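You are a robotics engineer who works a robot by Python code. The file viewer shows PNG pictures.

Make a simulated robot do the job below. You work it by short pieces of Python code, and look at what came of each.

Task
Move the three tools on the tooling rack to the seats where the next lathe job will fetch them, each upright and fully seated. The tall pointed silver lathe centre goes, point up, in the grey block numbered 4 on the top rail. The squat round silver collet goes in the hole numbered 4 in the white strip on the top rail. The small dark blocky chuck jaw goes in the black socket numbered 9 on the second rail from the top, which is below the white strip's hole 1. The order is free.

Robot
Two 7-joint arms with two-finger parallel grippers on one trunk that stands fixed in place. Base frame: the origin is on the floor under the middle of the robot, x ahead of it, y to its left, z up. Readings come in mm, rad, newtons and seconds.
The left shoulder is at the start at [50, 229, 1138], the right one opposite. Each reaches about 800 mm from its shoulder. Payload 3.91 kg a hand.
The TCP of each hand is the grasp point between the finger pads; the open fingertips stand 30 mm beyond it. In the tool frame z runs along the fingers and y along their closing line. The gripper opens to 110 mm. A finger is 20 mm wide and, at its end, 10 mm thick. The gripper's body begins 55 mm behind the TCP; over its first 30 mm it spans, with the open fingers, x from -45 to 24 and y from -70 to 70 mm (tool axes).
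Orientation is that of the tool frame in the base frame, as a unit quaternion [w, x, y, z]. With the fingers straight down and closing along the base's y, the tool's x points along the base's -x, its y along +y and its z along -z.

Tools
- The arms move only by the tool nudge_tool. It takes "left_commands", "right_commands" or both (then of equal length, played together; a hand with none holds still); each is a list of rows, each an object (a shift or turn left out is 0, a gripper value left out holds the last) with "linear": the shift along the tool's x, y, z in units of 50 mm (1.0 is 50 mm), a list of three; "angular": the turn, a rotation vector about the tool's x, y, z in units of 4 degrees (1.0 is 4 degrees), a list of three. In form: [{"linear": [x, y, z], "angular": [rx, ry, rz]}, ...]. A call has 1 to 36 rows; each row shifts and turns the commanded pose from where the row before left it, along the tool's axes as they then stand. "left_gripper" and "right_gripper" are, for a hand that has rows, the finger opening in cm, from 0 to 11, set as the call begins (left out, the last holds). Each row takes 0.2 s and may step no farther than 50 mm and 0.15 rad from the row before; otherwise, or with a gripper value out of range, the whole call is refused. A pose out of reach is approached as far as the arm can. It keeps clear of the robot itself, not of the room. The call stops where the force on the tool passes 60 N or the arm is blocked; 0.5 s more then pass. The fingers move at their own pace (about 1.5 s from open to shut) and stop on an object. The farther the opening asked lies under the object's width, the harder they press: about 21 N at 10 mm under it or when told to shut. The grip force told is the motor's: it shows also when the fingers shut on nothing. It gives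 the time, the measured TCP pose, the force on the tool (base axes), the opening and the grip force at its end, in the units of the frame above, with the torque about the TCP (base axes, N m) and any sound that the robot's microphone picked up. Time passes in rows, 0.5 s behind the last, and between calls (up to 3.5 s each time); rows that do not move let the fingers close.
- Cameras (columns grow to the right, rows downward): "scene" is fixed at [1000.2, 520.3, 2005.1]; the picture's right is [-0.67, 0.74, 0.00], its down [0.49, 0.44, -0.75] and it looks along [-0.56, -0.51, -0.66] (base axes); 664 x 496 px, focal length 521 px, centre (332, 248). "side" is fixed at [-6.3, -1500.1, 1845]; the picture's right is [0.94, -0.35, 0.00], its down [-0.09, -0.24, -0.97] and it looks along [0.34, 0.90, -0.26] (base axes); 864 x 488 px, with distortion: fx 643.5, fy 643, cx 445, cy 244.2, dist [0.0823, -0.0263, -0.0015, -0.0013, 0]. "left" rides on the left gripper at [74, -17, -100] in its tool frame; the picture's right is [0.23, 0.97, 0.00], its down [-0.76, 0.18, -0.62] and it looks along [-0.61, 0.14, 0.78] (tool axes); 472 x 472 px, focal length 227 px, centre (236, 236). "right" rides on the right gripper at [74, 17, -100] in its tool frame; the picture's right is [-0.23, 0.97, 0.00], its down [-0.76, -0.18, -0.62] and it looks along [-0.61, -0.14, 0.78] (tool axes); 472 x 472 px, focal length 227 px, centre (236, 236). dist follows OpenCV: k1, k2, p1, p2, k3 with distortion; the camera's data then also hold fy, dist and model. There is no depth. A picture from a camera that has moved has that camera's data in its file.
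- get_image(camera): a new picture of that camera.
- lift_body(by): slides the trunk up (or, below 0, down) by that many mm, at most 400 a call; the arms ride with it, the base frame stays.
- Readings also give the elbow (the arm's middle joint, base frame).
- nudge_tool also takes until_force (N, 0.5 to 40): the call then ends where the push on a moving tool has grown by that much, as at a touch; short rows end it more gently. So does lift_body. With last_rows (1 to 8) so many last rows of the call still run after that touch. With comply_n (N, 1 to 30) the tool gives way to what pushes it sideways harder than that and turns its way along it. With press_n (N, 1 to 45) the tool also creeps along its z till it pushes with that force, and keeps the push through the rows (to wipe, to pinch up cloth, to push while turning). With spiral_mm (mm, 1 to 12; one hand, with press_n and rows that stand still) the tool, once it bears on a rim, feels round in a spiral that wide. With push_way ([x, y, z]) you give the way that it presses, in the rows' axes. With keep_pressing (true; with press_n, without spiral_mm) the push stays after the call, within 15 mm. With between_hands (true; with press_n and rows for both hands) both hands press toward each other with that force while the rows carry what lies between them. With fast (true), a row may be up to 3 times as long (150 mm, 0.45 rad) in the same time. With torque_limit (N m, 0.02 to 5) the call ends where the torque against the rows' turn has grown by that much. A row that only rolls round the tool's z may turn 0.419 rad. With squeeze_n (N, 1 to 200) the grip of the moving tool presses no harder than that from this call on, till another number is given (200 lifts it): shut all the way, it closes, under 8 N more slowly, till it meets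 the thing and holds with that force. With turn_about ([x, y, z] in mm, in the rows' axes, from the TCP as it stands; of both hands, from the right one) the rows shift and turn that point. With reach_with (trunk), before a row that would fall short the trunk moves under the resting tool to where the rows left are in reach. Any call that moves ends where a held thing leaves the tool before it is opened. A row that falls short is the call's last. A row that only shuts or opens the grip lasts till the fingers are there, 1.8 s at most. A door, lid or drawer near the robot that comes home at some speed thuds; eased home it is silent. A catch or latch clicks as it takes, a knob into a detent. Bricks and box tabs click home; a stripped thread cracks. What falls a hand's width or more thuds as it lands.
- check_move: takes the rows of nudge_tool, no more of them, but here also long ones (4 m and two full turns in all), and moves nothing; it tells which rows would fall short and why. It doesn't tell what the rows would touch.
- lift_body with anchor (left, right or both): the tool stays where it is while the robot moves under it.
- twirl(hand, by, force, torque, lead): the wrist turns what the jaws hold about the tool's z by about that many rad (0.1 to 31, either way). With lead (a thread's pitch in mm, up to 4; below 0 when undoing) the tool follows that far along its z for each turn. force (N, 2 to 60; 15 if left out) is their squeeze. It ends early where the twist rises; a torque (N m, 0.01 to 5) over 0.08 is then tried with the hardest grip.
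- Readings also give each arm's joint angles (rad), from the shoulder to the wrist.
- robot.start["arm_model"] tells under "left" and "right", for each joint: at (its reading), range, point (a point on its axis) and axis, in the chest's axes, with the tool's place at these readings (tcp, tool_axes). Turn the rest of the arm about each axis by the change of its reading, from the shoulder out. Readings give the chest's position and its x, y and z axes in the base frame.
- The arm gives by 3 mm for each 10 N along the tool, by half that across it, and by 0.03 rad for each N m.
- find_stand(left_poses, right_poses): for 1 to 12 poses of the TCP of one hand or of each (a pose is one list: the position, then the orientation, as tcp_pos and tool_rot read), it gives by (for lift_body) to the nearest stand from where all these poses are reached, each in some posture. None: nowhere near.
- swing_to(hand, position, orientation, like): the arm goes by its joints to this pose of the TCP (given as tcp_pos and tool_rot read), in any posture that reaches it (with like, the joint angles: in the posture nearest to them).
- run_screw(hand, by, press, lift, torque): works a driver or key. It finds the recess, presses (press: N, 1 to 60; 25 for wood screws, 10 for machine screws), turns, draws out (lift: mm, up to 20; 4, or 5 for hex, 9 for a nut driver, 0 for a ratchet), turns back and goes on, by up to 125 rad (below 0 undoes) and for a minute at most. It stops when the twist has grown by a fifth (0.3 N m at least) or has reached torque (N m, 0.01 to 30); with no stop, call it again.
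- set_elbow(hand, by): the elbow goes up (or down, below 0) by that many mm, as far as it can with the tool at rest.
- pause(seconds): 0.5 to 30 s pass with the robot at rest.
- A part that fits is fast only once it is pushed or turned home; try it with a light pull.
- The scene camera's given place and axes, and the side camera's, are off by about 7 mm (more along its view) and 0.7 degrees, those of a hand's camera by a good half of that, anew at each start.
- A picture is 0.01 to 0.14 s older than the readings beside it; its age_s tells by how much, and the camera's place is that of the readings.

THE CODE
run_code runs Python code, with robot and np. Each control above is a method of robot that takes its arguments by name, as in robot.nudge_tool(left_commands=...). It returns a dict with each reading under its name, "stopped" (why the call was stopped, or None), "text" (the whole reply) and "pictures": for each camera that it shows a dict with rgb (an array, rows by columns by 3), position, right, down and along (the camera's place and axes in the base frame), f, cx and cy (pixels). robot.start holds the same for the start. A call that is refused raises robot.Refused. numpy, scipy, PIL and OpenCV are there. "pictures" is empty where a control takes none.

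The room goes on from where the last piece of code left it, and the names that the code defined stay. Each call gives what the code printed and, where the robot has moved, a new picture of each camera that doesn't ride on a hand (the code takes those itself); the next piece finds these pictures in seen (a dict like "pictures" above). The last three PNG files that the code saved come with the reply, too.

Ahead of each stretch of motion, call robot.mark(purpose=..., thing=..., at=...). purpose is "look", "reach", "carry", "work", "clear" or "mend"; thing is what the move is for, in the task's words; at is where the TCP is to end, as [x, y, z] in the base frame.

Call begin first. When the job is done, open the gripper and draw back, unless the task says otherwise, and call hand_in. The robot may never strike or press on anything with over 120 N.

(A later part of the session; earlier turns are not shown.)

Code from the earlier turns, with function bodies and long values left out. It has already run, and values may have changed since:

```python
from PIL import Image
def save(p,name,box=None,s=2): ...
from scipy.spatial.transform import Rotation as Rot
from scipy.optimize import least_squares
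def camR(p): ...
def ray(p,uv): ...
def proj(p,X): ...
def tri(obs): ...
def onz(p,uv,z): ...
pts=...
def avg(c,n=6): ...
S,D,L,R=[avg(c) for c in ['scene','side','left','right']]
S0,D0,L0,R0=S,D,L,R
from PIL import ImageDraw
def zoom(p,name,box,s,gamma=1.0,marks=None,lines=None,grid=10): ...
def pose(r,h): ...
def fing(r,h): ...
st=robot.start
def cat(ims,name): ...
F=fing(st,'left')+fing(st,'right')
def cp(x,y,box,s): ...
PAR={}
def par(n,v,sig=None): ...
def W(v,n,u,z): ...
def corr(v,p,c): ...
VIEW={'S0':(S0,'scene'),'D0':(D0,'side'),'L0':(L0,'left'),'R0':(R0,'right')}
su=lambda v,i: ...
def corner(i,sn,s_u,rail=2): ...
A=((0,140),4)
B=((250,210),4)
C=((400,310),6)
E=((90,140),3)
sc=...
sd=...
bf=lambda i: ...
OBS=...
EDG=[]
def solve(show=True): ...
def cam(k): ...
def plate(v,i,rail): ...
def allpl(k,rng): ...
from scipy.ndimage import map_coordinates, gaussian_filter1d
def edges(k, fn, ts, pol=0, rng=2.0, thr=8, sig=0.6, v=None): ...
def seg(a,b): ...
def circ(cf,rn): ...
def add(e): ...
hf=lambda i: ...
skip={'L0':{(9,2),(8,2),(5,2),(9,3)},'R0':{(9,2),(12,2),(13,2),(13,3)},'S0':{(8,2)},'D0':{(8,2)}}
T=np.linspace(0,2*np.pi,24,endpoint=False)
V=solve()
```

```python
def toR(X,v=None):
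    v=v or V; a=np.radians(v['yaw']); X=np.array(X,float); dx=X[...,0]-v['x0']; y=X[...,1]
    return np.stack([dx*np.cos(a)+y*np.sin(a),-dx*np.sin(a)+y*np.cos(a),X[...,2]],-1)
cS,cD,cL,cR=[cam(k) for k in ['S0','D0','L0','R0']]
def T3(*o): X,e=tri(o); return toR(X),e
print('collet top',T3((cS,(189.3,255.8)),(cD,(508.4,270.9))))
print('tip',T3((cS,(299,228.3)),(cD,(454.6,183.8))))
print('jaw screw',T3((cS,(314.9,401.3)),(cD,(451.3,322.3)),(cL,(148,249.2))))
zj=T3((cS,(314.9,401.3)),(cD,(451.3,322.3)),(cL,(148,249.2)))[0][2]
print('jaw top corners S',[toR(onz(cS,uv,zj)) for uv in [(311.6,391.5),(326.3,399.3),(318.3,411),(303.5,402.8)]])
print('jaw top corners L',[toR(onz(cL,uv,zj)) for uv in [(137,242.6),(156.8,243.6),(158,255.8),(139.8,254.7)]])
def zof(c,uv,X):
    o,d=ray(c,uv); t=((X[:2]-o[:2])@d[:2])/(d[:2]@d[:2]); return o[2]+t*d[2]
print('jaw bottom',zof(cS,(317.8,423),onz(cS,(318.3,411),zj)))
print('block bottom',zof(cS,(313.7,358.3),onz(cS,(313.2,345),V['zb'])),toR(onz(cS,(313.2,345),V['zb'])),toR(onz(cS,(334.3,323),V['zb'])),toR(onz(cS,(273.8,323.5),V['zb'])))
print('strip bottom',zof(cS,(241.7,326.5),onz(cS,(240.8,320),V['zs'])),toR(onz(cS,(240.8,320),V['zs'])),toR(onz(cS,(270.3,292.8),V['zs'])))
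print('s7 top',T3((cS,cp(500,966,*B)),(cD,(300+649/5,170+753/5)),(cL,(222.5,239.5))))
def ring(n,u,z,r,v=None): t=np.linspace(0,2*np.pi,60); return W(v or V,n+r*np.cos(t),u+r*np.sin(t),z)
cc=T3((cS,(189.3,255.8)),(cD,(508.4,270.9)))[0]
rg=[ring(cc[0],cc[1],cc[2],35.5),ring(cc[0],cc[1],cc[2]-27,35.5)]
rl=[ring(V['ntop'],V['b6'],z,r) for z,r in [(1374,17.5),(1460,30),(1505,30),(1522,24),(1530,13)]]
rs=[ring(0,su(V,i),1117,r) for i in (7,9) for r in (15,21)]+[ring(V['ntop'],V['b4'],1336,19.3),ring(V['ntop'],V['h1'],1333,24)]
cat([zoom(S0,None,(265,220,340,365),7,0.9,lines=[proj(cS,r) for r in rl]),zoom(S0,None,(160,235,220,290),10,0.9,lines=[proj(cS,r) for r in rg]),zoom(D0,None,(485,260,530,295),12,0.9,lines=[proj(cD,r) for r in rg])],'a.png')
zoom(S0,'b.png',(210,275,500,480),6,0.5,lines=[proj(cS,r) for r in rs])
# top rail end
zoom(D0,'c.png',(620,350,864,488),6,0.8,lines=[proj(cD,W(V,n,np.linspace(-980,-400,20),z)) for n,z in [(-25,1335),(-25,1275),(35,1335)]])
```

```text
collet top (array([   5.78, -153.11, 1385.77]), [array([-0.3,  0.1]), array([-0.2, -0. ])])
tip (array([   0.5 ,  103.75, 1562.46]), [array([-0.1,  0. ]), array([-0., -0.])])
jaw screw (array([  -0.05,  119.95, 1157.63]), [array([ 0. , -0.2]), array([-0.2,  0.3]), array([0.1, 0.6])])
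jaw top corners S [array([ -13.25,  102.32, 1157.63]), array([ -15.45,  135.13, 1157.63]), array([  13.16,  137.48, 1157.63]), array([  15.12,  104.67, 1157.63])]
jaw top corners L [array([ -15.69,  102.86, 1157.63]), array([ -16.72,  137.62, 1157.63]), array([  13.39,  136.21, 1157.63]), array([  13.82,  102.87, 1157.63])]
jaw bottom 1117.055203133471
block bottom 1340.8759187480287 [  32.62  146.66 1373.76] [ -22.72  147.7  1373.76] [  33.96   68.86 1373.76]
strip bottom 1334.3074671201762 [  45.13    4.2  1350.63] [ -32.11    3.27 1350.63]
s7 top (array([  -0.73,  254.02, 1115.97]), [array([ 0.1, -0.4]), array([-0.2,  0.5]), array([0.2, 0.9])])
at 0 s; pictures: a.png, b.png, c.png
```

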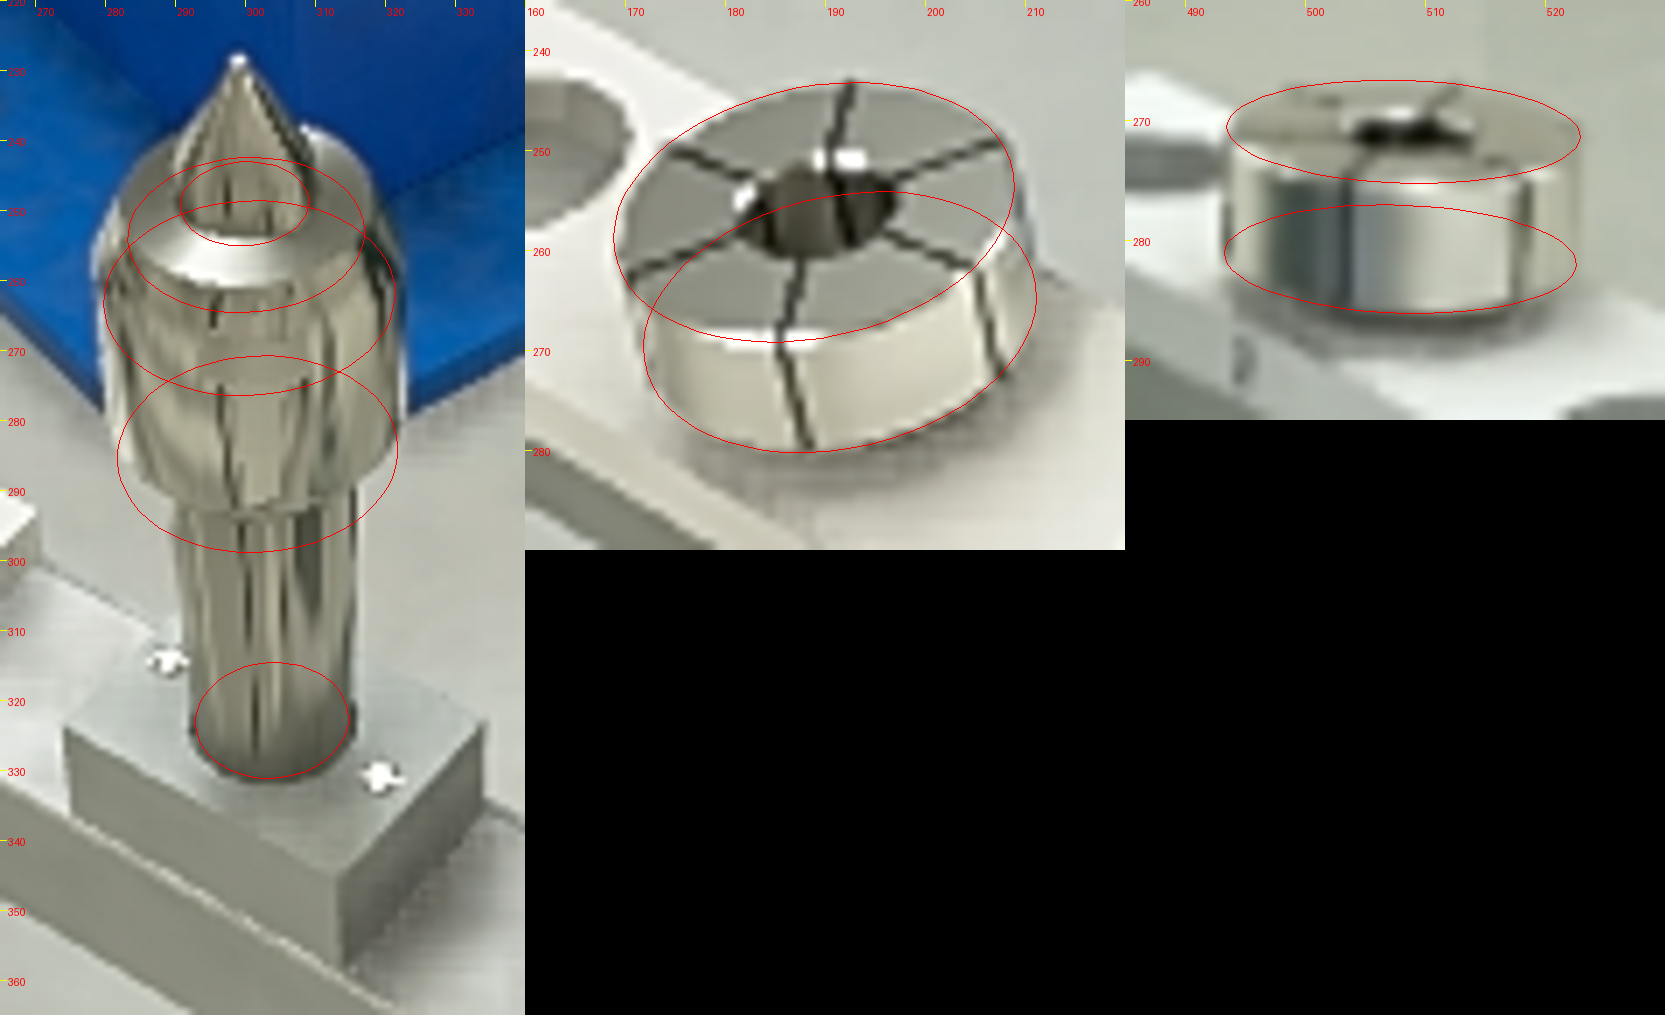

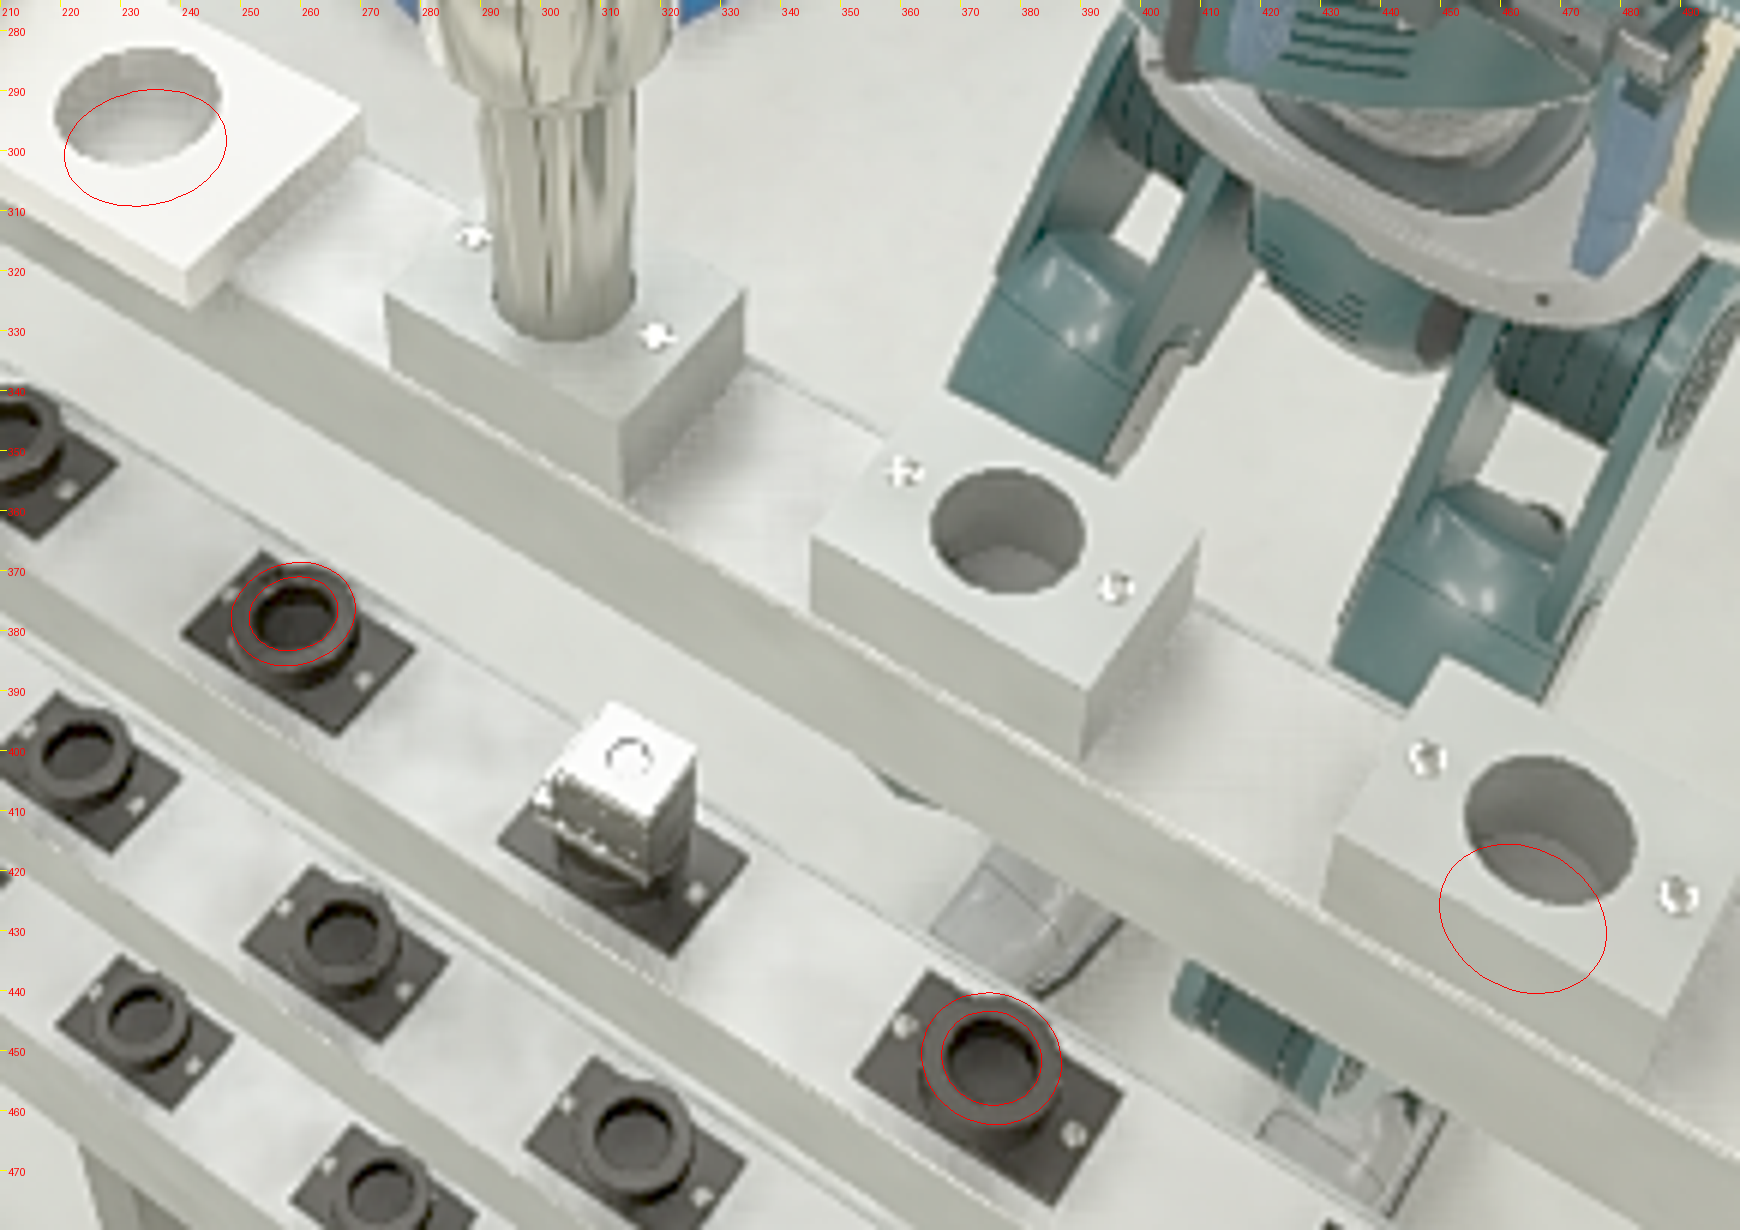

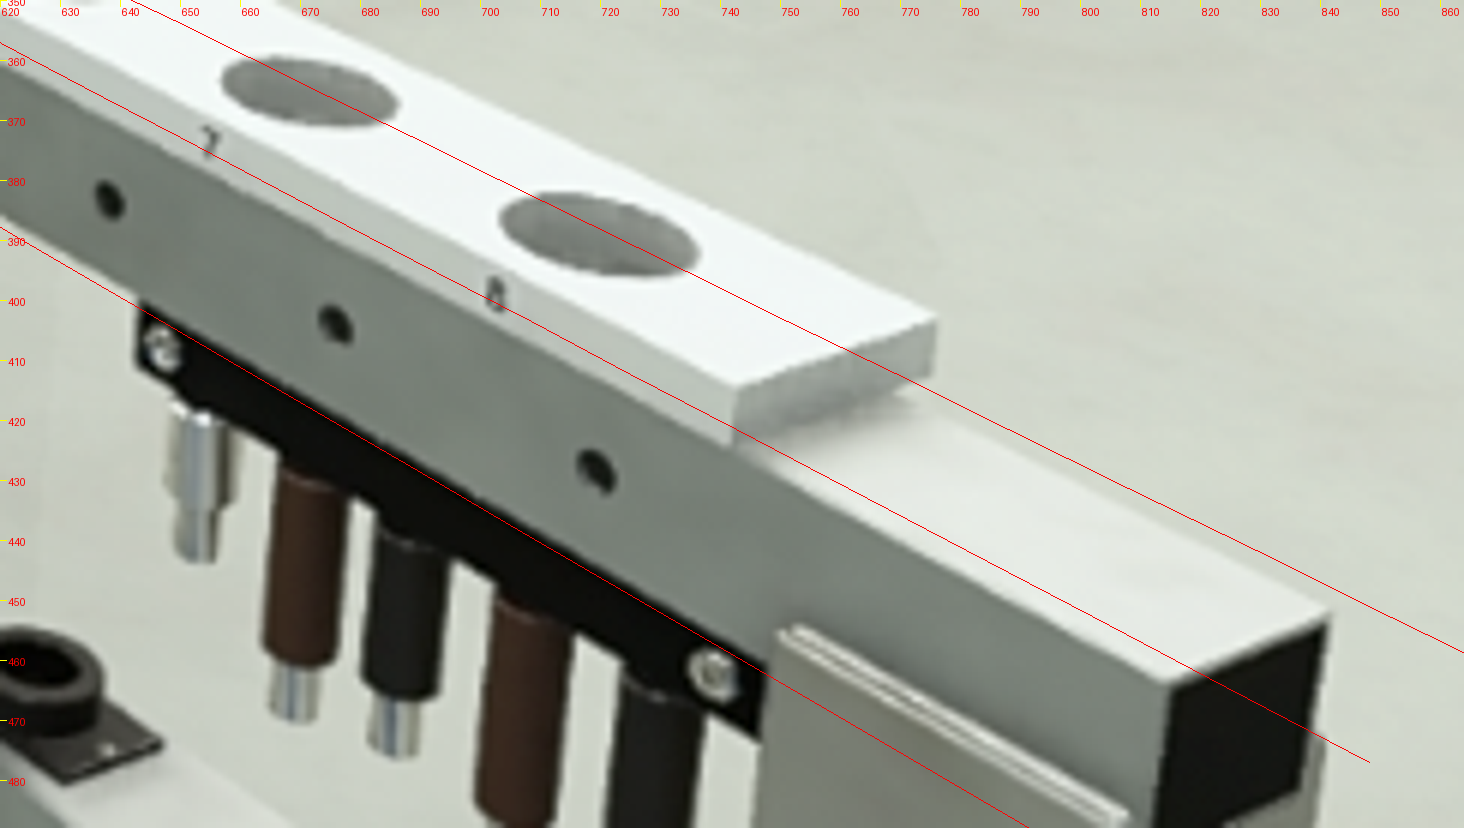

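```python
par('nb',0.5,2);V['nb']=.5
bf=lambda i:(lambda v:W(v,v['nb'],v[f'b{i}'],v['zb']))
# replace block obs
idx=[j for j,o in enumerate(OBS) if o[2] in [cp(511,613,*B),cp(873,813,*B),cp(1283,1037,*B),cp((155+277)/2,(417+484)/2,*B),(350+720/12,200+386/12),(350+500/12,200+284/12)]]
for j,i in zip(idx,[5,4,3,6,4,3]): OBS[j]=(OBS[j][0],bf(i),OBS[j][2],OBS[j][3])
del EDG[-3:]
par('ztip',1562);V['ztip']=1562
for k,uv in [('S0',(299,228.3)),('D0',(454.6,183.8))]: OBS.append((k,lambda v:W(v,v['nb'],v['b6'],v['ztip']),uv,.4))
V=solve(False)
for i in [3,4,5]: add(edges('S0',circ(bf(i),'rb'),T,rng=3))
V=solve()
cS,cD,cL,cR=[cam(k) for k in ['S0','D0','L0','R0']]
print('collet top',T3((cS,(189.3,255.8)),(cD,(508.4,270.9))))
print('jaw screw',T3((cS,(314.9,401.3)),(cD,(451.3,322.3)),(cL,(148,249.2))))
print('block bottom',zof(cS,(313.7,358.3),onz(cS,(313.2,345),V['zb'])),toR(onz(cS,(313.2,345),V['zb'])),toR(onz(cS,(334.3,323),V['zb'])),toR(onz(cS,(273.8,323.5),V['zb'])))
print('strip bottom',zof(cS,(241.7,326.5),onz(cS,(240.8,320),V['zs'])))
rl=[ring(V['nb'],V['b6'],z,r) for z,r in [(V['zb'],18),(1440,19),(1466,31.5),(1508,31.5),(1524,25),(1528,13.5)]]
cat([zoom(S0,None,(265,220,340,365),7,0.9,lines=[proj(cS,r) for r in rl]),zoom(D0,None,(425,175,485,235),14,0.9,lines=[proj(cD,r) for r in rl])],'a.png')
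AM=robot.start['arm_model']
def fk(h,q,chest=np.array([0.,0,1138.]),full=False):
    m=AM[h]; Rm=np.eye(3); t=np.zeros(3); js=[]
    for i in range(7):
        ax=np.array(m['axis'][i]);ax=ax/np.linalg.norm(ax); p=np.array(m['point'][i])
        js.append(Rm@p+t+chest)
        Ri=Rot.from_rotvec(ax*(q[i]-m['at'][i])).as_matrix(); t=t+Rm@(p-Ri@p); Rm=Rm@Ri
    o=(Rm@np.array(m['tcp'])+t+chest, Rm@np.array(m['tool_axes']).T)
    return o+(np.array(js),) if full else o
def ori(pitch=0,yaw=None,roll=0):
    # fingers along rack normal, pitched down by pitch; camera on top at roll 0
    yaw=V['yaw'] if yaw is None else yaw
    M0=np.array([[0,0,1.],[0,-1,0],[1,0,0]]).T
    return Rot.from_euler('z',yaw,degrees=True).as_matrix()@Rot.from_euler('y',pitch,degrees=True).as_matrix()@M0@Rot.from_euler('z',roll,degrees=True).as_matrix()
def ik(h,p,M,q0,chest=np.array([0.,0,1138.]),w=2.):
    lo,hi=np.array(AM[h]['range']).T; q0=np.clip(q0,lo+1e-3,hi-1e-3)
    def f(q):
        t,Rm=fk(h,q,chest); return np.r_[t-p,300*Rot.from_matrix(Rm@M.T).as_rotvec(),w*(q-q0)]
    o=least_squares(f,q0,bounds=(lo,hi)); return o.x,np.linalg.norm(o.fun[:6])
def quat(M): x,y,z,w=Rot.from_matrix(M).as_quat(); return [float(w),float(x),float(y),float(z)]
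for h,nm,p in [('left','centre',W(V,0,104,1487)),('left','b4',W(V,0,390,1535)),('left','jaw',W(V,0,116,1138)),('left','s9',W(V,0,-23,1138)),('right','collet',W(V,5,-153,1372)),('right','h4',W(V,5,-354,1400)),('right','jaw',W(V,0,116,1138)),('right','s9',W(V,0,-23,1138))]:
    for roll in (0,180):
        q,e=ik(h,p,ori(0,None,roll),np.array(st[h+'_joint angles'])); print(h,nm,roll,q,round(e,1),fk(h,q,full=True)[2][3])
```

```text
rms 0.39856080831049573 1196
scene_t0 -0.00±2.14; scene_r0 0.64±0.06; scene_t1 -1.31±1.33; scene_r1 -0.48±0.11; scene_t2 -4.25±2.76; scene_r2 -0.40±0.09; side_t0 -3.63±3.70; side_r0 0.15±0.06; side_t1 -0.50±2.03; side_r1 0.01±0.13; side_t2 3.64±5.12; side_r2 -0.01±0.09; left_t0 -0.82±1.21; left_r0 0.02±0.09; left_t1 0.19±1.36; left_r1 0.14±0.10; left_t2 -4.07±1.19; left_r2 -0.19±0.11; right_t0 -2.12±1.48; right_r0 0.02±0.09; right_t1 -0.84±1.16; right_r1 -0.10±0.11; right_t2 4.19±1.10; right_r2 0.13±0.11; x0 634.39±0.91; yaw 7.93±0.13; s9 -23.38±1.06; pitch 139.06±0.38; z2 1101.06±1.06; z3 898.64±1.52; z4 692.50±2.09; pw 21.63±0.21; pl 35.80±0.16; sh 17.00±300.00; zs 1350.77±0.79; zb 1367.24±1.05; ntop 5.34±0.44; h1 -50.90±1.16; h2 -141.00±300.00; h3 -249.01±1.46; h4 -354.23±1.67; h5 -458.92±1.89; h6 -563.16±2.13; h7 -662.14±2.36; h8 -760.69±2.60; b3 528.96±1.45; b4 390.06±1.20; b5 244.14±1.08; b6 103.93±1.26; rh 23.96±0.12; rb 19.46±0.12; nb 0.46±0.69; ztip 1562.62±1.21
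collet top (array([   5.71, -152.97, 1385.86]), [array([-0.2,  0.1]), array([-0.2, -0. ])])
jaw screw (array([  -0.18,  120.03, 1157.75]), [array([ 0. , -0.2]), array([-0.1,  0.3]), array([0.1, 0.6])])
block bottom 1334.0115235824749 [  28.31  143.39 1367.24] [ -27.6   144.41 1367.24] [  29.69   64.78 1367.24]
strip bottom 1334.4479064268332
left centre 0 [ 2.76  0.03 -2.51  1.11  1.51 -0.71 -1.82] 0.1 [ 179.65  226.24 1420.26]
left centre 180 [ 2.72  0.08 -2.4   1.11  1.42 -0.77  1.31] 0.1 [ 189.7   239.87 1415.22]
left b4 0 [ 2.83  0.66 -2.38  1.1   1.64 -0.63 -2.56] 0.1 [ 142.52  407.65 1374.67]
left b4 180 [ 2.87  0.62 -2.5   1.1   1.74 -0.58  0.57] 0.1 [ 135.07  398.14 1384.26]
left jaw 0 [ 2.34  0.12 -2.57  1.82  0.47 -1.21 -0.71] 0.1 [ 283.59  254.87 1341.11]
left jaw 180 [ 2.12  0.36 -2.26  1.82  0.31 -1.34  2.12] 0.1 [ 308.46  322.28 1282.86]
left s9 0 [ 2.29 -0.32 -2.57  1.43  0.83 -1.12 -0.77] 0.0 [ 279.83  122.33 1317.68]
left s9 180 [ 2.14 -0.14 -2.32  1.43  0.63 -1.27  2.18] 0.1 [ 314.53  172.16 1290.59]
right collet 0 [ 2.58  0.4  -2.39  1.44  0.79 -0.47 -1.43] 0.1 [ 218.3 -337.8 1375.4]
right collet 180 [ 2.24  0.58 -1.82  1.44 -2.38  0.73 -1.88] 0.1 [ 265.02 -382.89 1301.1 ]
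right h4 0 [ 2.56  0.62 -2.57  1.1  -0.72  0.14 -0.07] 0.5 [ 205.73 -400.55 1344.97]
right h4 180 [ 2.53  0.66 -2.46  1.1  -1.03  0.18 -2.99] 0.1 [ 208.46 -409.56 1334.99]
right jaw 0 [ 1.58 -0.02 -1.58  1.38  0.01 -1.26 -1.56] 0.1 [ 359.61 -203.5  1140.36]
right jaw 180 [ 2.02 -0.15 -2.13  1.38 -2.73  1.16 -1.06] 0.1 [ 328.07 -165.77 1261.28]
right s9 0 [ 1.72  0.38 -1.75  1.67  0.06 -1.14 -1.42] 0.1 [ 342.15 -327.03 1177.47]
right s9 180 [ 2.23  0.08 -2.44  1.67 -2.86  1.03 -0.75] 0.3 [ 303.99 -242.39 1316.41]
at 0 s; pictures: a.png
```

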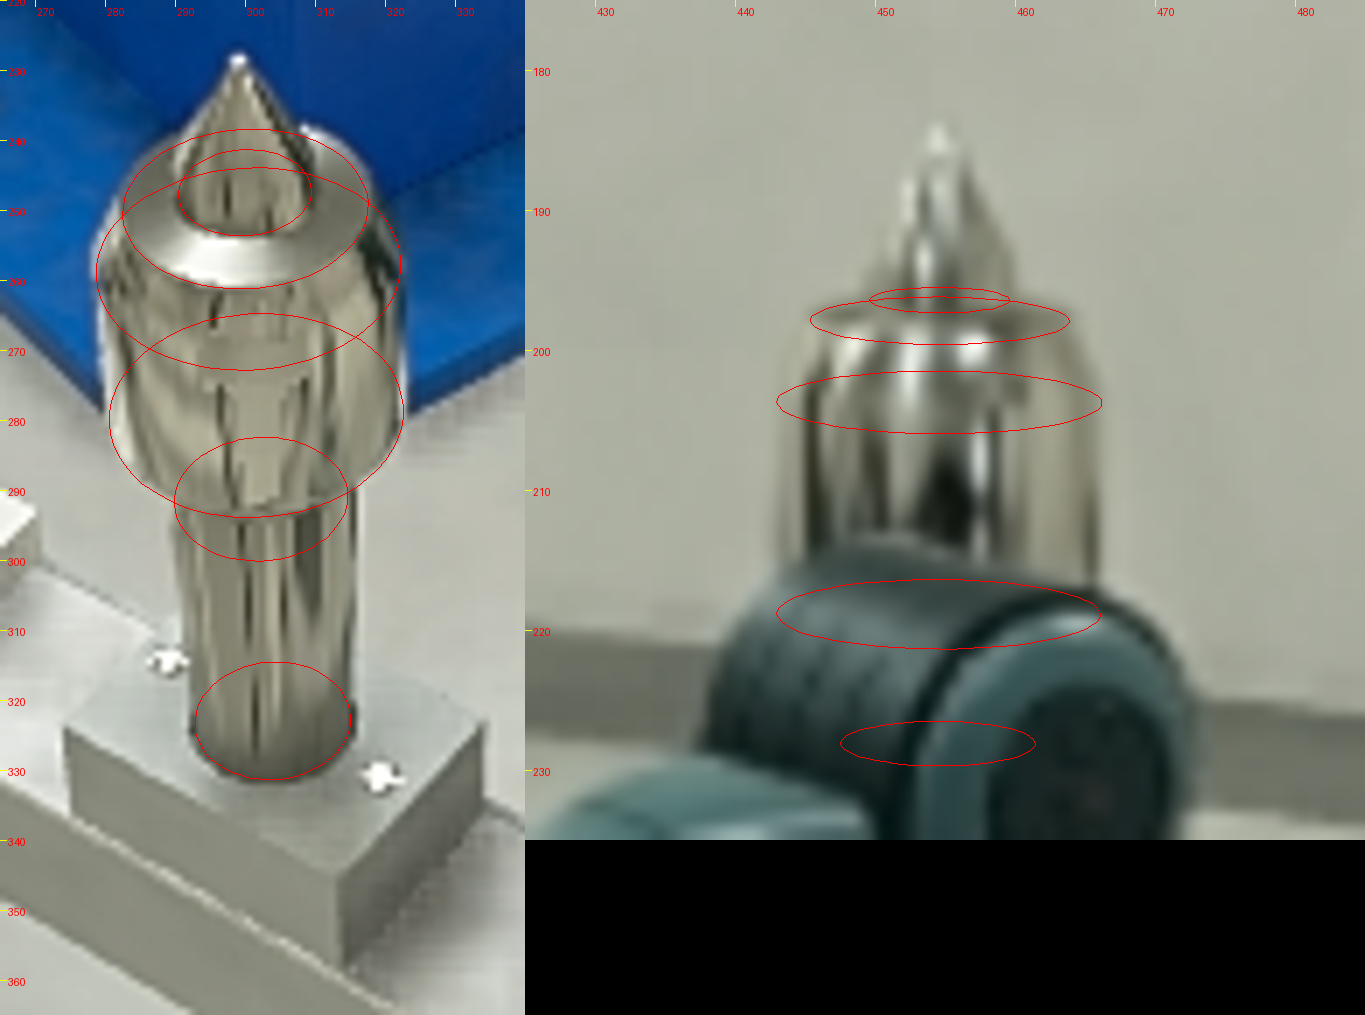

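```python
from scipy.interpolate import CubicSpline
def rows_from(p0,M0,poses):
    rows=[];p,M=p0,M0
    for q,N in poses:
        rows.append({'linear':[float(x) for x in M.T@(q-p)/50],'angular':[float(x) for x in np.degrees(Rot.from_matrix(M.T@N).as_rotvec())/4]}); p,M=q,N
    return rows
def ease(n,a=0.25):
    t=np.linspace(0,1,401); v=np.minimum(1,np.minimum(t,1-t)/a); s=np.r_[0,np.cumsum((v[1:]+v[:-1])/2)]; s/=s[-1]
    return np.interp(np.arange(1,n+1)/n,t,s)
def bez(ps,s):
    ps=[np.array(p,float) for p in ps]
    while len(ps)>1: ps=[a*(1-s)+b*s for a,b in zip(ps,ps[1:])]
    return ps[0]
def turnpath(h,p1,sgn,n=30,via=None,roll1=0):
    p0,M0=pose(st,h)
    return [(bez([p0]+([via] if via is not None else [])+[p1],s),ori(90*(1-s),V['yaw']*s,sgn*(180*(1-s)+roll1*s))) for s in ease(n,0.15)]
for h,p1 in [('right',W(V,-95,-153,1374)),('left',W(V,-100,104,1487))]:
    for sgn,r1 in ((1,0),(-1,0),(1,180)):
        ps=turnpath(h,p1,sgn,roll1=r1); q=np.array(st[h+'_joint angles']); qs=[];em=0
        for p,M in ps: q,e=ik(h,p,M,q); qs.append(q); em=max(em,e)
        print(h,sgn,r1,round(em,1),'maxstep',np.abs(np.diff(qs,axis=0)).max()); print(np.array(qs)[[4,9,14,19,24,29]])
        r=robot.check_move(**{h+'_commands':rows_from(*pose(st,h),ps)}); print(r['text'])
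print({k:v for k,v in r.items() if k!='text'})
```

```text
right 1 0 238.2 maxstep 0.6219270584029998
[[ 2.43  0.41 -1.84  0.89 -1.09  1.98 -3.  ]
 [ 2.12  0.59 -1.17  1.52 -1.57  1.98 -3.  ]
 [ 2.97  0.41 -2.57  1.99 -1.78  0.66 -3.  ]
 [ 2.92  0.39 -2.57  2.03 -2.44  0.63 -3.  ]
 [ 2.88  0.28 -2.57  1.97 -2.86  0.68 -3.  ]
 [ 2.97 -0.07 -2.57  2.2  -2.68  1.14 -3.  ]]
right hand would fall short: row 6, 7, 8, 9, 10, 11, 12, 13, 14, 15, 16, 17, 18, 19, 20, 21, 22, 23, 24, 25, 26, 27, 28 (row 6: joint 6, 7 at its end (1 is at the shoulder); short by 3.0 mm and 0.087 rad; another posture of the arm reaches the last pose; with reach_with the robot looks for a place from which the rows are in reach)
right -1 0 0.0 maxstep 0.2746027292743115
[[ 2.65  0.28 -2.43  0.89 -0.62  1.8  -2.5 ]
 [ 2.82  0.32 -2.54  1.17 -0.61  1.39 -1.84]
 [ 2.93  0.37 -2.57  1.41 -0.76  1.01 -1.1 ]
 [ 2.97  0.45 -2.53  1.63 -1.15  0.7  -0.17]
 [ 2.93  0.51 -2.5   1.78 -1.89  0.54  1.08]
 [ 2.76  0.63 -2.32  1.84 -2.33  0.68  1.65]]
every row is in reach
right 1 180 0.0 maxstep 0.1910564319209309
[[ 2.63  0.3  -2.37  0.89 -0.67  1.81 -2.81]
 [ 2.76  0.39 -2.36  1.17 -0.78  1.46 -2.72]
 [ 2.85  0.46 -2.39  1.41 -0.94  1.11 -2.58]
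 [ 2.94  0.48 -2.48  1.63 -1.2   0.74 -2.34]
 [ 2.95  0.49 -2.53  1.78 -1.88  0.52 -1.71]
 [ 2.83  0.58 -2.41  1.84 -2.35  0.62 -1.4 ]]
every row is in reach
left 1 0 185.5 maxstep 0.2126857226373411
[[ 2.92  0.37 -2.42  1.16  2.58 -1.86  0.81]
 [ 2.97  0.35 -2.36  1.23  2.45 -1.61  1.52]
 [ 2.97  0.36 -2.25  1.32  2.2  -1.39  2.31]
 [ 2.97  0.28 -2.28  1.31  2.04 -1.17  3.  ]
 [ 2.93  0.11 -2.57  0.92  2.52 -0.92  3.  ]
 [ 2.89  0.25 -2.57  1.1   2.74 -0.45  3.  ]]
left hand would fall short: row 20, 21, 22, 23, 24, 25, 26, 27, 28 (row 20: joint 1, 7 at its end (1 is at the shoulder); short by 5.0 mm and 0.105 rad; another posture of the arm reaches the last pose; with reach_with the robot looks for a place from which the rows are in reach)
left -1 0 0.0 maxstep 0.10096504719050259
[[ 2.85  0.43 -2.26  1.16  2.48 -1.91  0.21]
 [ 2.85  0.44 -2.12  1.23  2.27 -1.71 -0.29]
 [ 2.86  0.43 -2.05  1.32  2.04 -1.5  -0.77]
 [ 2.86  0.39 -2.04  1.41  1.77 -1.29 -1.2 ]
 [ 2.87  0.31 -2.1   1.47  1.47 -1.11 -1.56]
 [ 2.87  0.24 -2.18  1.47  1.29 -1.03 -1.73]]
every row is in reach
left 1 180 0.0 maxstep 0.06926277733890096
[[ 2.88  0.4  -2.34  1.16  2.53 -1.88  0.51]
 [ 2.95  0.37 -2.32  1.23  2.42 -1.62  0.58]
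 [ 2.97  0.36 -2.25  1.32  2.2  -1.39  0.74]
 [ 2.97  0.33 -2.22  1.41  1.92 -1.18  0.95]
 [ 2.97  0.25 -2.27  1.47  1.6  -0.99  1.25]
 [ 2.96  0.17 -2.32  1.47  1.39 -0.92  1.45]]
every row is in reach
{'stopped': None, 'every row is in reach': '', 'pictures': {}}
at 0 s; pictures: scene, side
```

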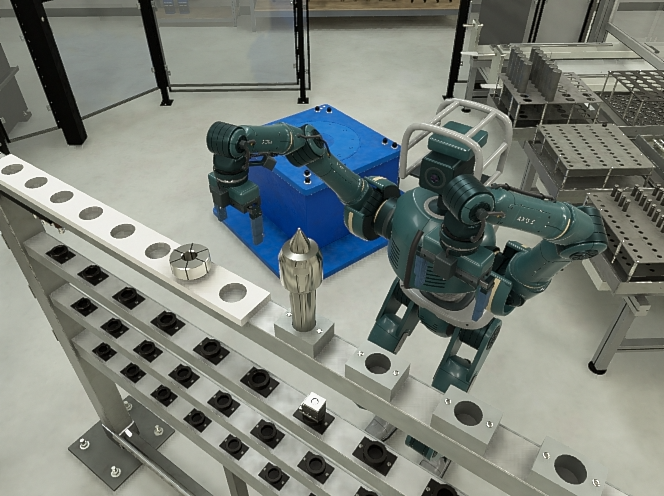

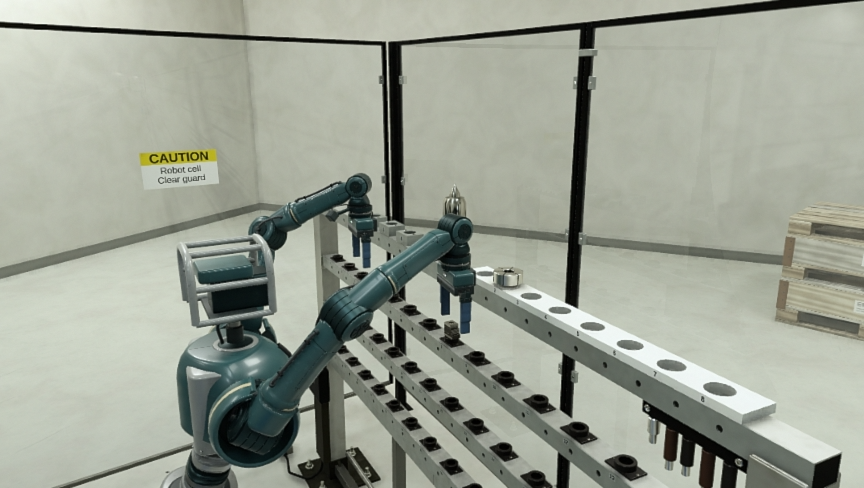

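```python
def turnpath(h,p1,pitch1,n=28,via=None):
    p0,M0=pose(st,h)
    return [(bez([p0]+([via] if via is not None else [])+[p1],s),ori(90*(1-s)+pitch1*s,V['yaw']*s,-180*(1-s))) for s in ease(n,0.15)]
def sim(h,ps,q=None,pr=()):
    q=np.array(st[h+'_joint angles']) if q is None else np.array(q)
    for i,(p,M) in enumerate(ps):
        q,e=ik(h,p,M,q)
        if i in pr or i-len(ps) in pr: print(i,toR(p),q,round(e,1),fk(h,q,full=True)[2][3])
HB=np.array([[x,y,z] for x in (-10,10) for y in (-68,68) for z in (30,)]+[[x,y,z] for x in (-45,24) for y in (-72,72) for z in (-55,-130)]+[[x,y,z] for x in (100,) for y in (-45,45) for z in (-85,-135)])
Mc=ori(20)
ps=turnpath('right',W(V,5.5,-153,1374)-100*Mc[:,2],20)
print('max n of hand',max(toR(HB@M.T+p)[:,0].max() for p,M in ps))
seq=[(W(V,5.5,u,z)-d*Mc[:,2],Mc) for u,z,d in [(-153,1374,8),(-153,1415,8),(-354,1415,8),(-354,1374,8),(-354,1374,130)]]
sim('right',ps+seq,pr=[10,20,-6,-5,-4,-3,-2,-1]); print(robot.check_move(right_commands=rows_from(*pose(st,'right'),ps+seq))['text'])
M0=ori(0)
ps=turnpath('left',W(V,-105,104,1487),0,n=26)
seq=[(W(V,*a),M0) for a in [(0,104,1487),(0,104,1540),(0,390,1540),(0,390,1487),(-110,390,1487),(-110,116,1135),(0,116,1130),(0,-23,1160),(0,-23,1130),(-120,-23,1140)]]
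sim('left',ps+seq,pr=range(-11,0)); print(robot.check_move(left_commands=rows_from(*pose(st,'left'),ps+seq))['text'])
```

```text
max n of hand -52.66347863569929
10 [-142.21 -187.2  1361.37] [ 2.78  0.25 -2.56  1.02 -0.55  1.47 -1.69] 0.0 [ 172.34 -296.01 1415.6 ]
20 [-106.14 -164.25 1392.8 ] [ 2.92  0.32 -2.57  1.35 -0.77  0.86 -0.19] 0.0 [ 131.71 -316.13 1424.8 ]
27 [ -88.47 -153.   1408.2 ] [ 2.94  0.34 -2.57  1.47 -1.06  0.57  0.7 ] 0.0 [ 126.89 -323.21 1423.89]
28 [  -2.02 -153.   1376.74] [ 2.67  0.25 -2.54  1.2  -1.05  0.52  0.63] 0.0 [ 203.41 -294.72 1400.04]
29 [  -2.02 -153.   1417.74] [ 2.63  0.24 -2.44  1.03 -0.98  0.65  0.49] 0.0 [ 212.   -289.74 1396.04]
30 [  -2.02 -354.   1417.74] [ 2.43  0.52 -2.26  0.68 -0.84  0.81 -0.12] 0.0 [ 239.55 -368.94 1340.49]
31 [  -2.02 -354.   1376.74] [ 2.47  0.61 -2.33  0.91 -0.9   0.67 -0.02] 0.0 [ 223.68 -394.06 1335.76]
32 [-116.66 -354.   1418.46] [ 2.87  0.8  -2.46  1.29 -1.03  0.77  0.14] 0.0 [ 125.99 -442.33 1350.69]
every row is in reach
25 [-105.  104. 1487.] [ 2.88  0.25 -2.17  1.49  1.29 -1.04 -1.72] 0.0 [ 138.86  288.9  1429.56]
26 [   0.  104. 1487.] [ 2.64  0.15 -2.21  1.11  1.26 -0.88 -1.86] 0.0 [ 208.62  259.93 1403.28]
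27 [   0.  104. 1540.] [ 2.6   0.08 -2.13  0.82  1.4  -0.9  -2.14] 0.0 [ 219.28  235.35 1398.37]
28 [  -0.  390. 1540.] [ 2.71  0.71 -2.12  1.08  1.48 -0.75 -2.59] 0.0 [ 161.64  419.31 1356.65]
29 [  -0.  390. 1487.] [ 2.73  0.84 -2.17  1.32  1.28 -0.72 -2.37] 0.0 [ 148.73  448.28 1334.62]
30 [-110.  390. 1487.] [ 2.97  1.04 -2.13  1.69  1.24 -0.98 -2.32] 0.0 [  90.32  487.22 1305.88]
31 [-110.  116. 1135.] [ 2.12  0.41 -2.12  2.2   0.34 -1.7  -1.04] 0.0 [ 304.19  335.63 1281.21]
32 [   0.  116. 1130.] [ 2.04  0.4  -2.18  1.82  0.26 -1.37 -1.08] 0.0 [ 315.29  333.49 1261.26]
33 [  -0.  -23. 1160.] [ 1.99  0.01 -2.04  1.43  0.44 -1.38 -1.21] 0.0 [ 337.36  213.34 1254.9 ]
34 [  -0.  -23. 1130.] [ 1.94 -0.01 -2.07  1.43  0.39 -1.4  -1.16] 0.0 [ 342.84  209.77 1239.8 ]
35 [-120.  -23. 1140.] [ 2.03 -0.02 -1.97  1.82  0.49 -1.75 -1.09] 0.0 [ 330.54  205.8  1269.33]
every row is in reach
at 0 s; pictures: scene, side
```

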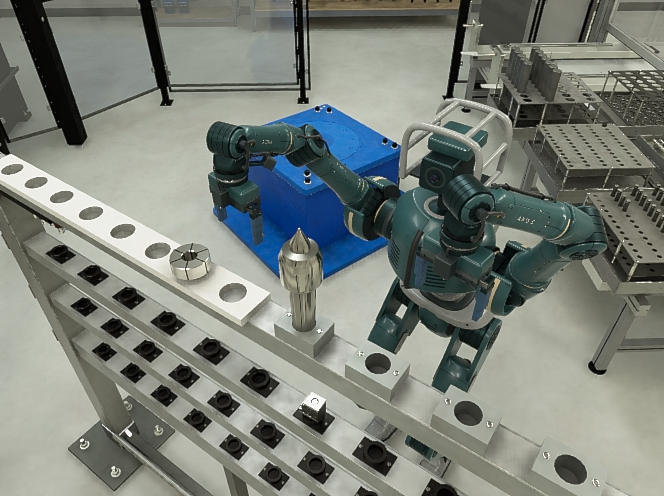

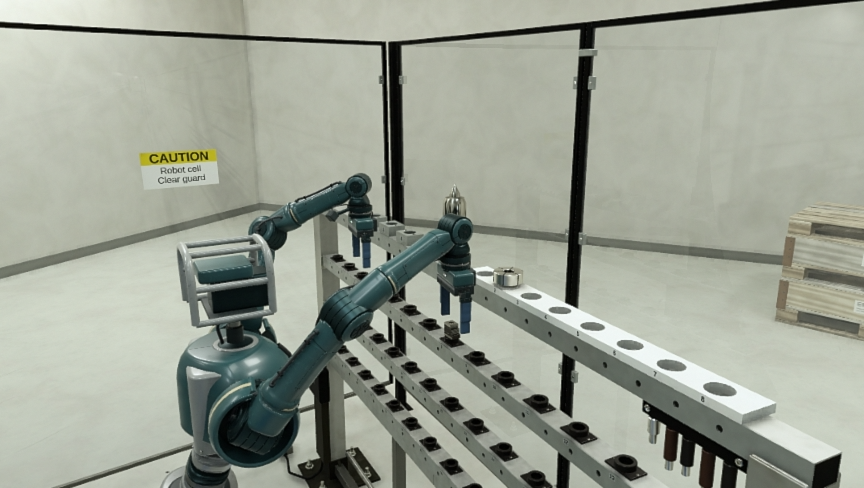

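```python
LAST={'r':st}
CMD={h:pose(st,h) for h in ('left','right')}
def rep(r,h):
    p,M=pose(r,h)
    print('t',r['time_s'],'stopped',r['stopped'],'| rack',toR(p),'err',p-CMD[h][0],'roterr deg',np.degrees(Rot.from_matrix(M@CMD[h][1].T).as_rotvec()))
    print('  F',r[h+'_wrist_force'],'T',r[h+'_ft_torque'],'gap',r[h+'_finger_gap'],'grip',r[h+'_grip_force'],'q',r[h+'_joint angles'],'chest',r['chest position'])
    ex={k:v for k,v in r.items() if k not in st}
    if ex: print('  ',ex)
def go(h,ps,start=None,grip=None,**kw):
    p0,M0=start or CMD[h]
    a={h+'_commands':rows_from(p0,M0,ps)}
    if grip is not None: a[h+'_gripper']=grip
    r=robot.nudge_tool(**a,**kw); CMD[h]=ps[-1]; LAST['r']=r; rep(r,h); return r
def mark(pu,th,at): robot.mark(purpose=pu,thing=th,at=[round(float(x),1) for x in at])
ps=turnpath('right',W(V,5.5,-153,1374)-100*Mc[:,2],20,n=30)
print(max(np.linalg.norm(x['angular']) for x in rows_from(*CMD['right'],ps))*np.radians(4))
mark('reach','collet',ps[-1][0])
r=go('right',ps)
R1=avg('right',4); VIEW['R1']=(R1,'right')
cc=np.array([5.7,-153,1385.9])
def model(v):
    l=[ring(v['ntop'],v[f'h{i}'],v['zs'],v['rh']) for i in (1,3,4,5)]+[ring(v['nb'],v[f'b{i}'],v['zb'],v['rb']) for i in (3,4,5,6)]
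    return l
def vis(c,ls): return [proj(c,l) for l in ls if ((l-c['position'])@c['along']).min()>20]
zoom(R1,'a.png',(0,0,472,472),2.6,0.9,lines=vis(cam('R1'),model(V)+[ring(*cc,35.5),ring(cc[0],cc[1],cc[2]-27,35.5)]+[plate(V,i,2) for i in range(7,14)]+fing(r,'right')),grid=20)
```

```text
0.12982004955771648
t 6.3 stopped None | rack [ -89.44 -152.92 1407.  ] err [-0.98 -0.06 -1.2 ] roterr deg [-0.12  0.06 -0.17]
  F [0.4, -0.3, 0.1] T [0.0, -0.02, 0.0] gap 110.2 grip 0.0 q [2.653, 0.572, -2.042, 1.468, -1.546, 0.916, 0.841] chest [0.8, -0.9, 1138.0]
   {"right joints allow a turn about the tool's z of": [2.094, -3.84]}
at 6 s; pictures: scene, side, a.png
```

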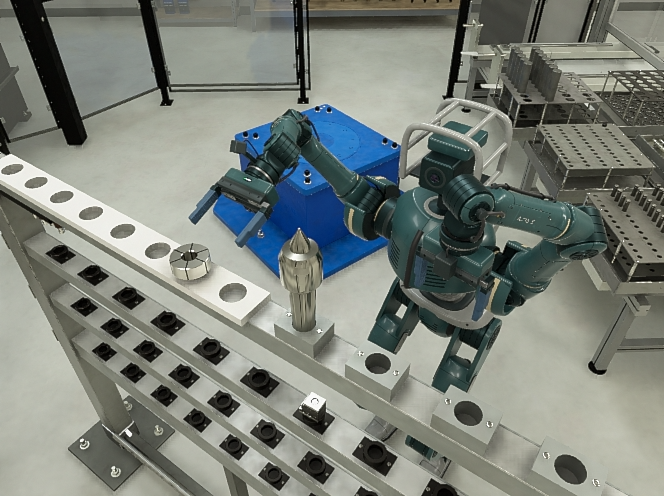

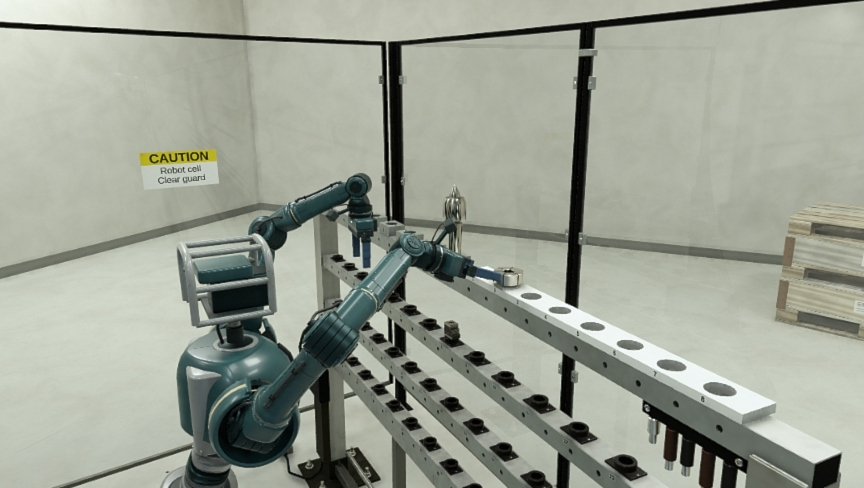

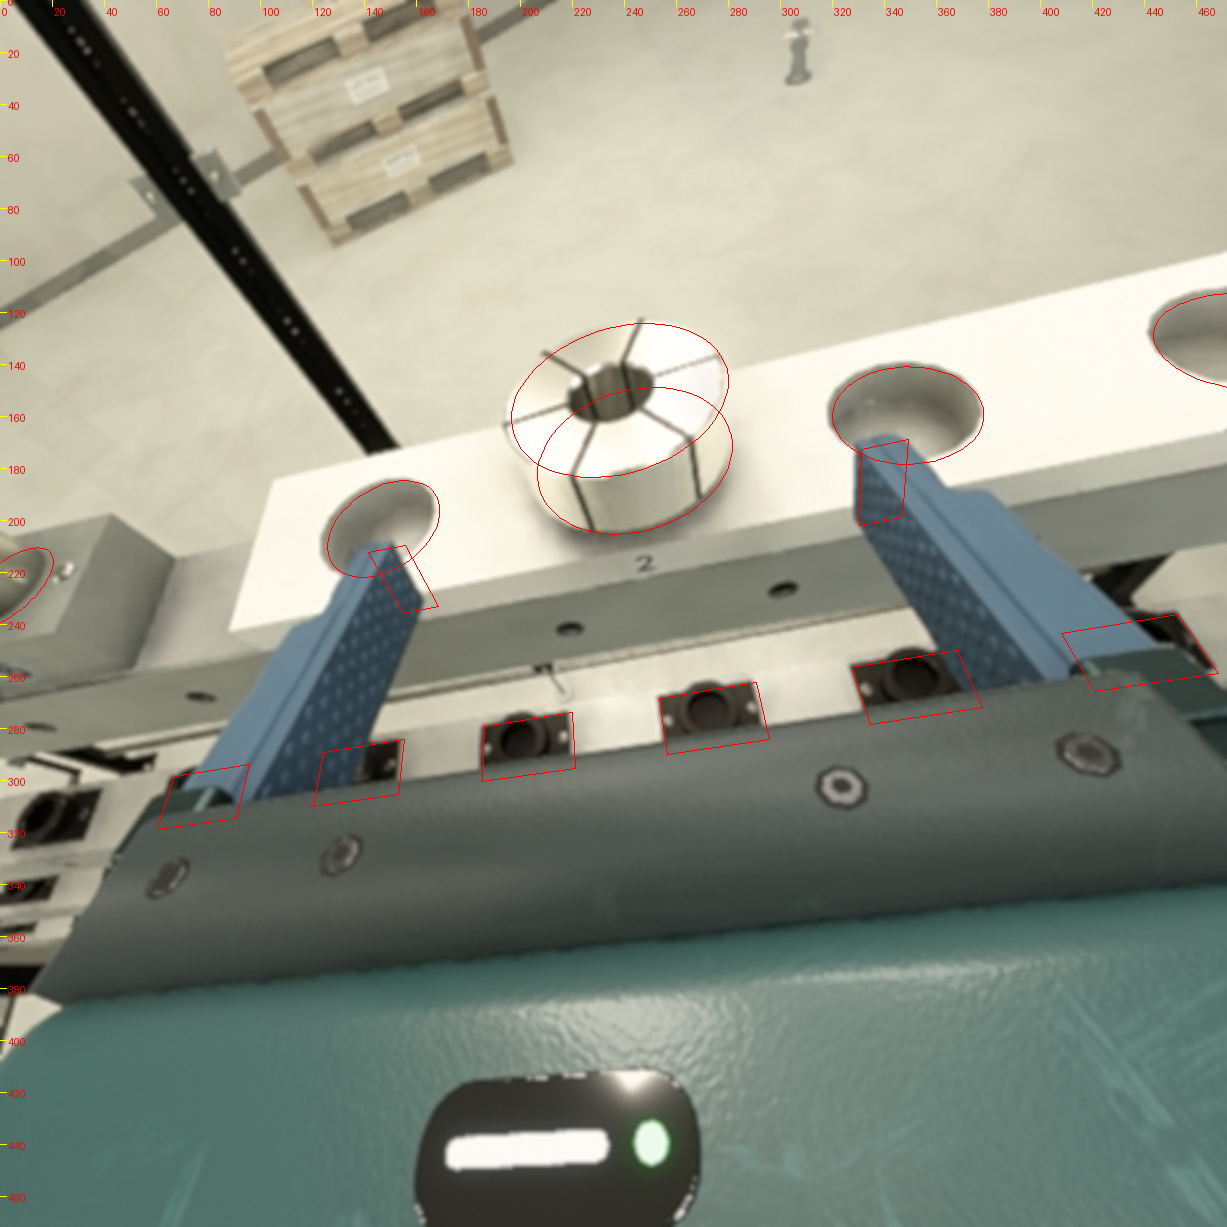

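```python
def now(c='right'): return robot.get_image(camera=c)
g=now(); print(g['text'])
for rr,p,h in [(st,R0,'right'),(r,R1,'right'),(st,L0,'left')]:
    t,M=pose(rr,h); print(h,M.T@(p['position']-t),(M.T@camR(p)).T.round(4).tolist())
cat([zoom(R1,None,(120,190,180,260),10,0.8),zoom(R1,None,(310,150,370,220),10,0.8)],'a.png')
cat([zoom(L0,None,(110,160,170,230),10,0.6),zoom(L0,None,(290,195,350,265),10,0.6)],'b.png')
zoom(R1,'c.png',(180,110,300,225),9,1.6)
```

```text
taken
right [  72.6    18.8  -100.19] [[-0.2289, 0.9735, -0.0001], [-0.7631, -0.1795, -0.6208], [-0.6044, -0.142, 0.7839]]
right [ 76.02  16.15 -99.52] [[-0.2254, 0.9743, 0.0013], [-0.7612, -0.1753, -0.6244], [-0.6081, -0.1417, 0.7811]]
left [ 72.6  -17.1  -99.13] [[0.2268, 0.9739, -0.0013], [-0.762, 0.1766, -0.6231], [-0.6066, 0.1423, 0.7822]]
at 6 s; pictures: a.png, b.png, c.png
```

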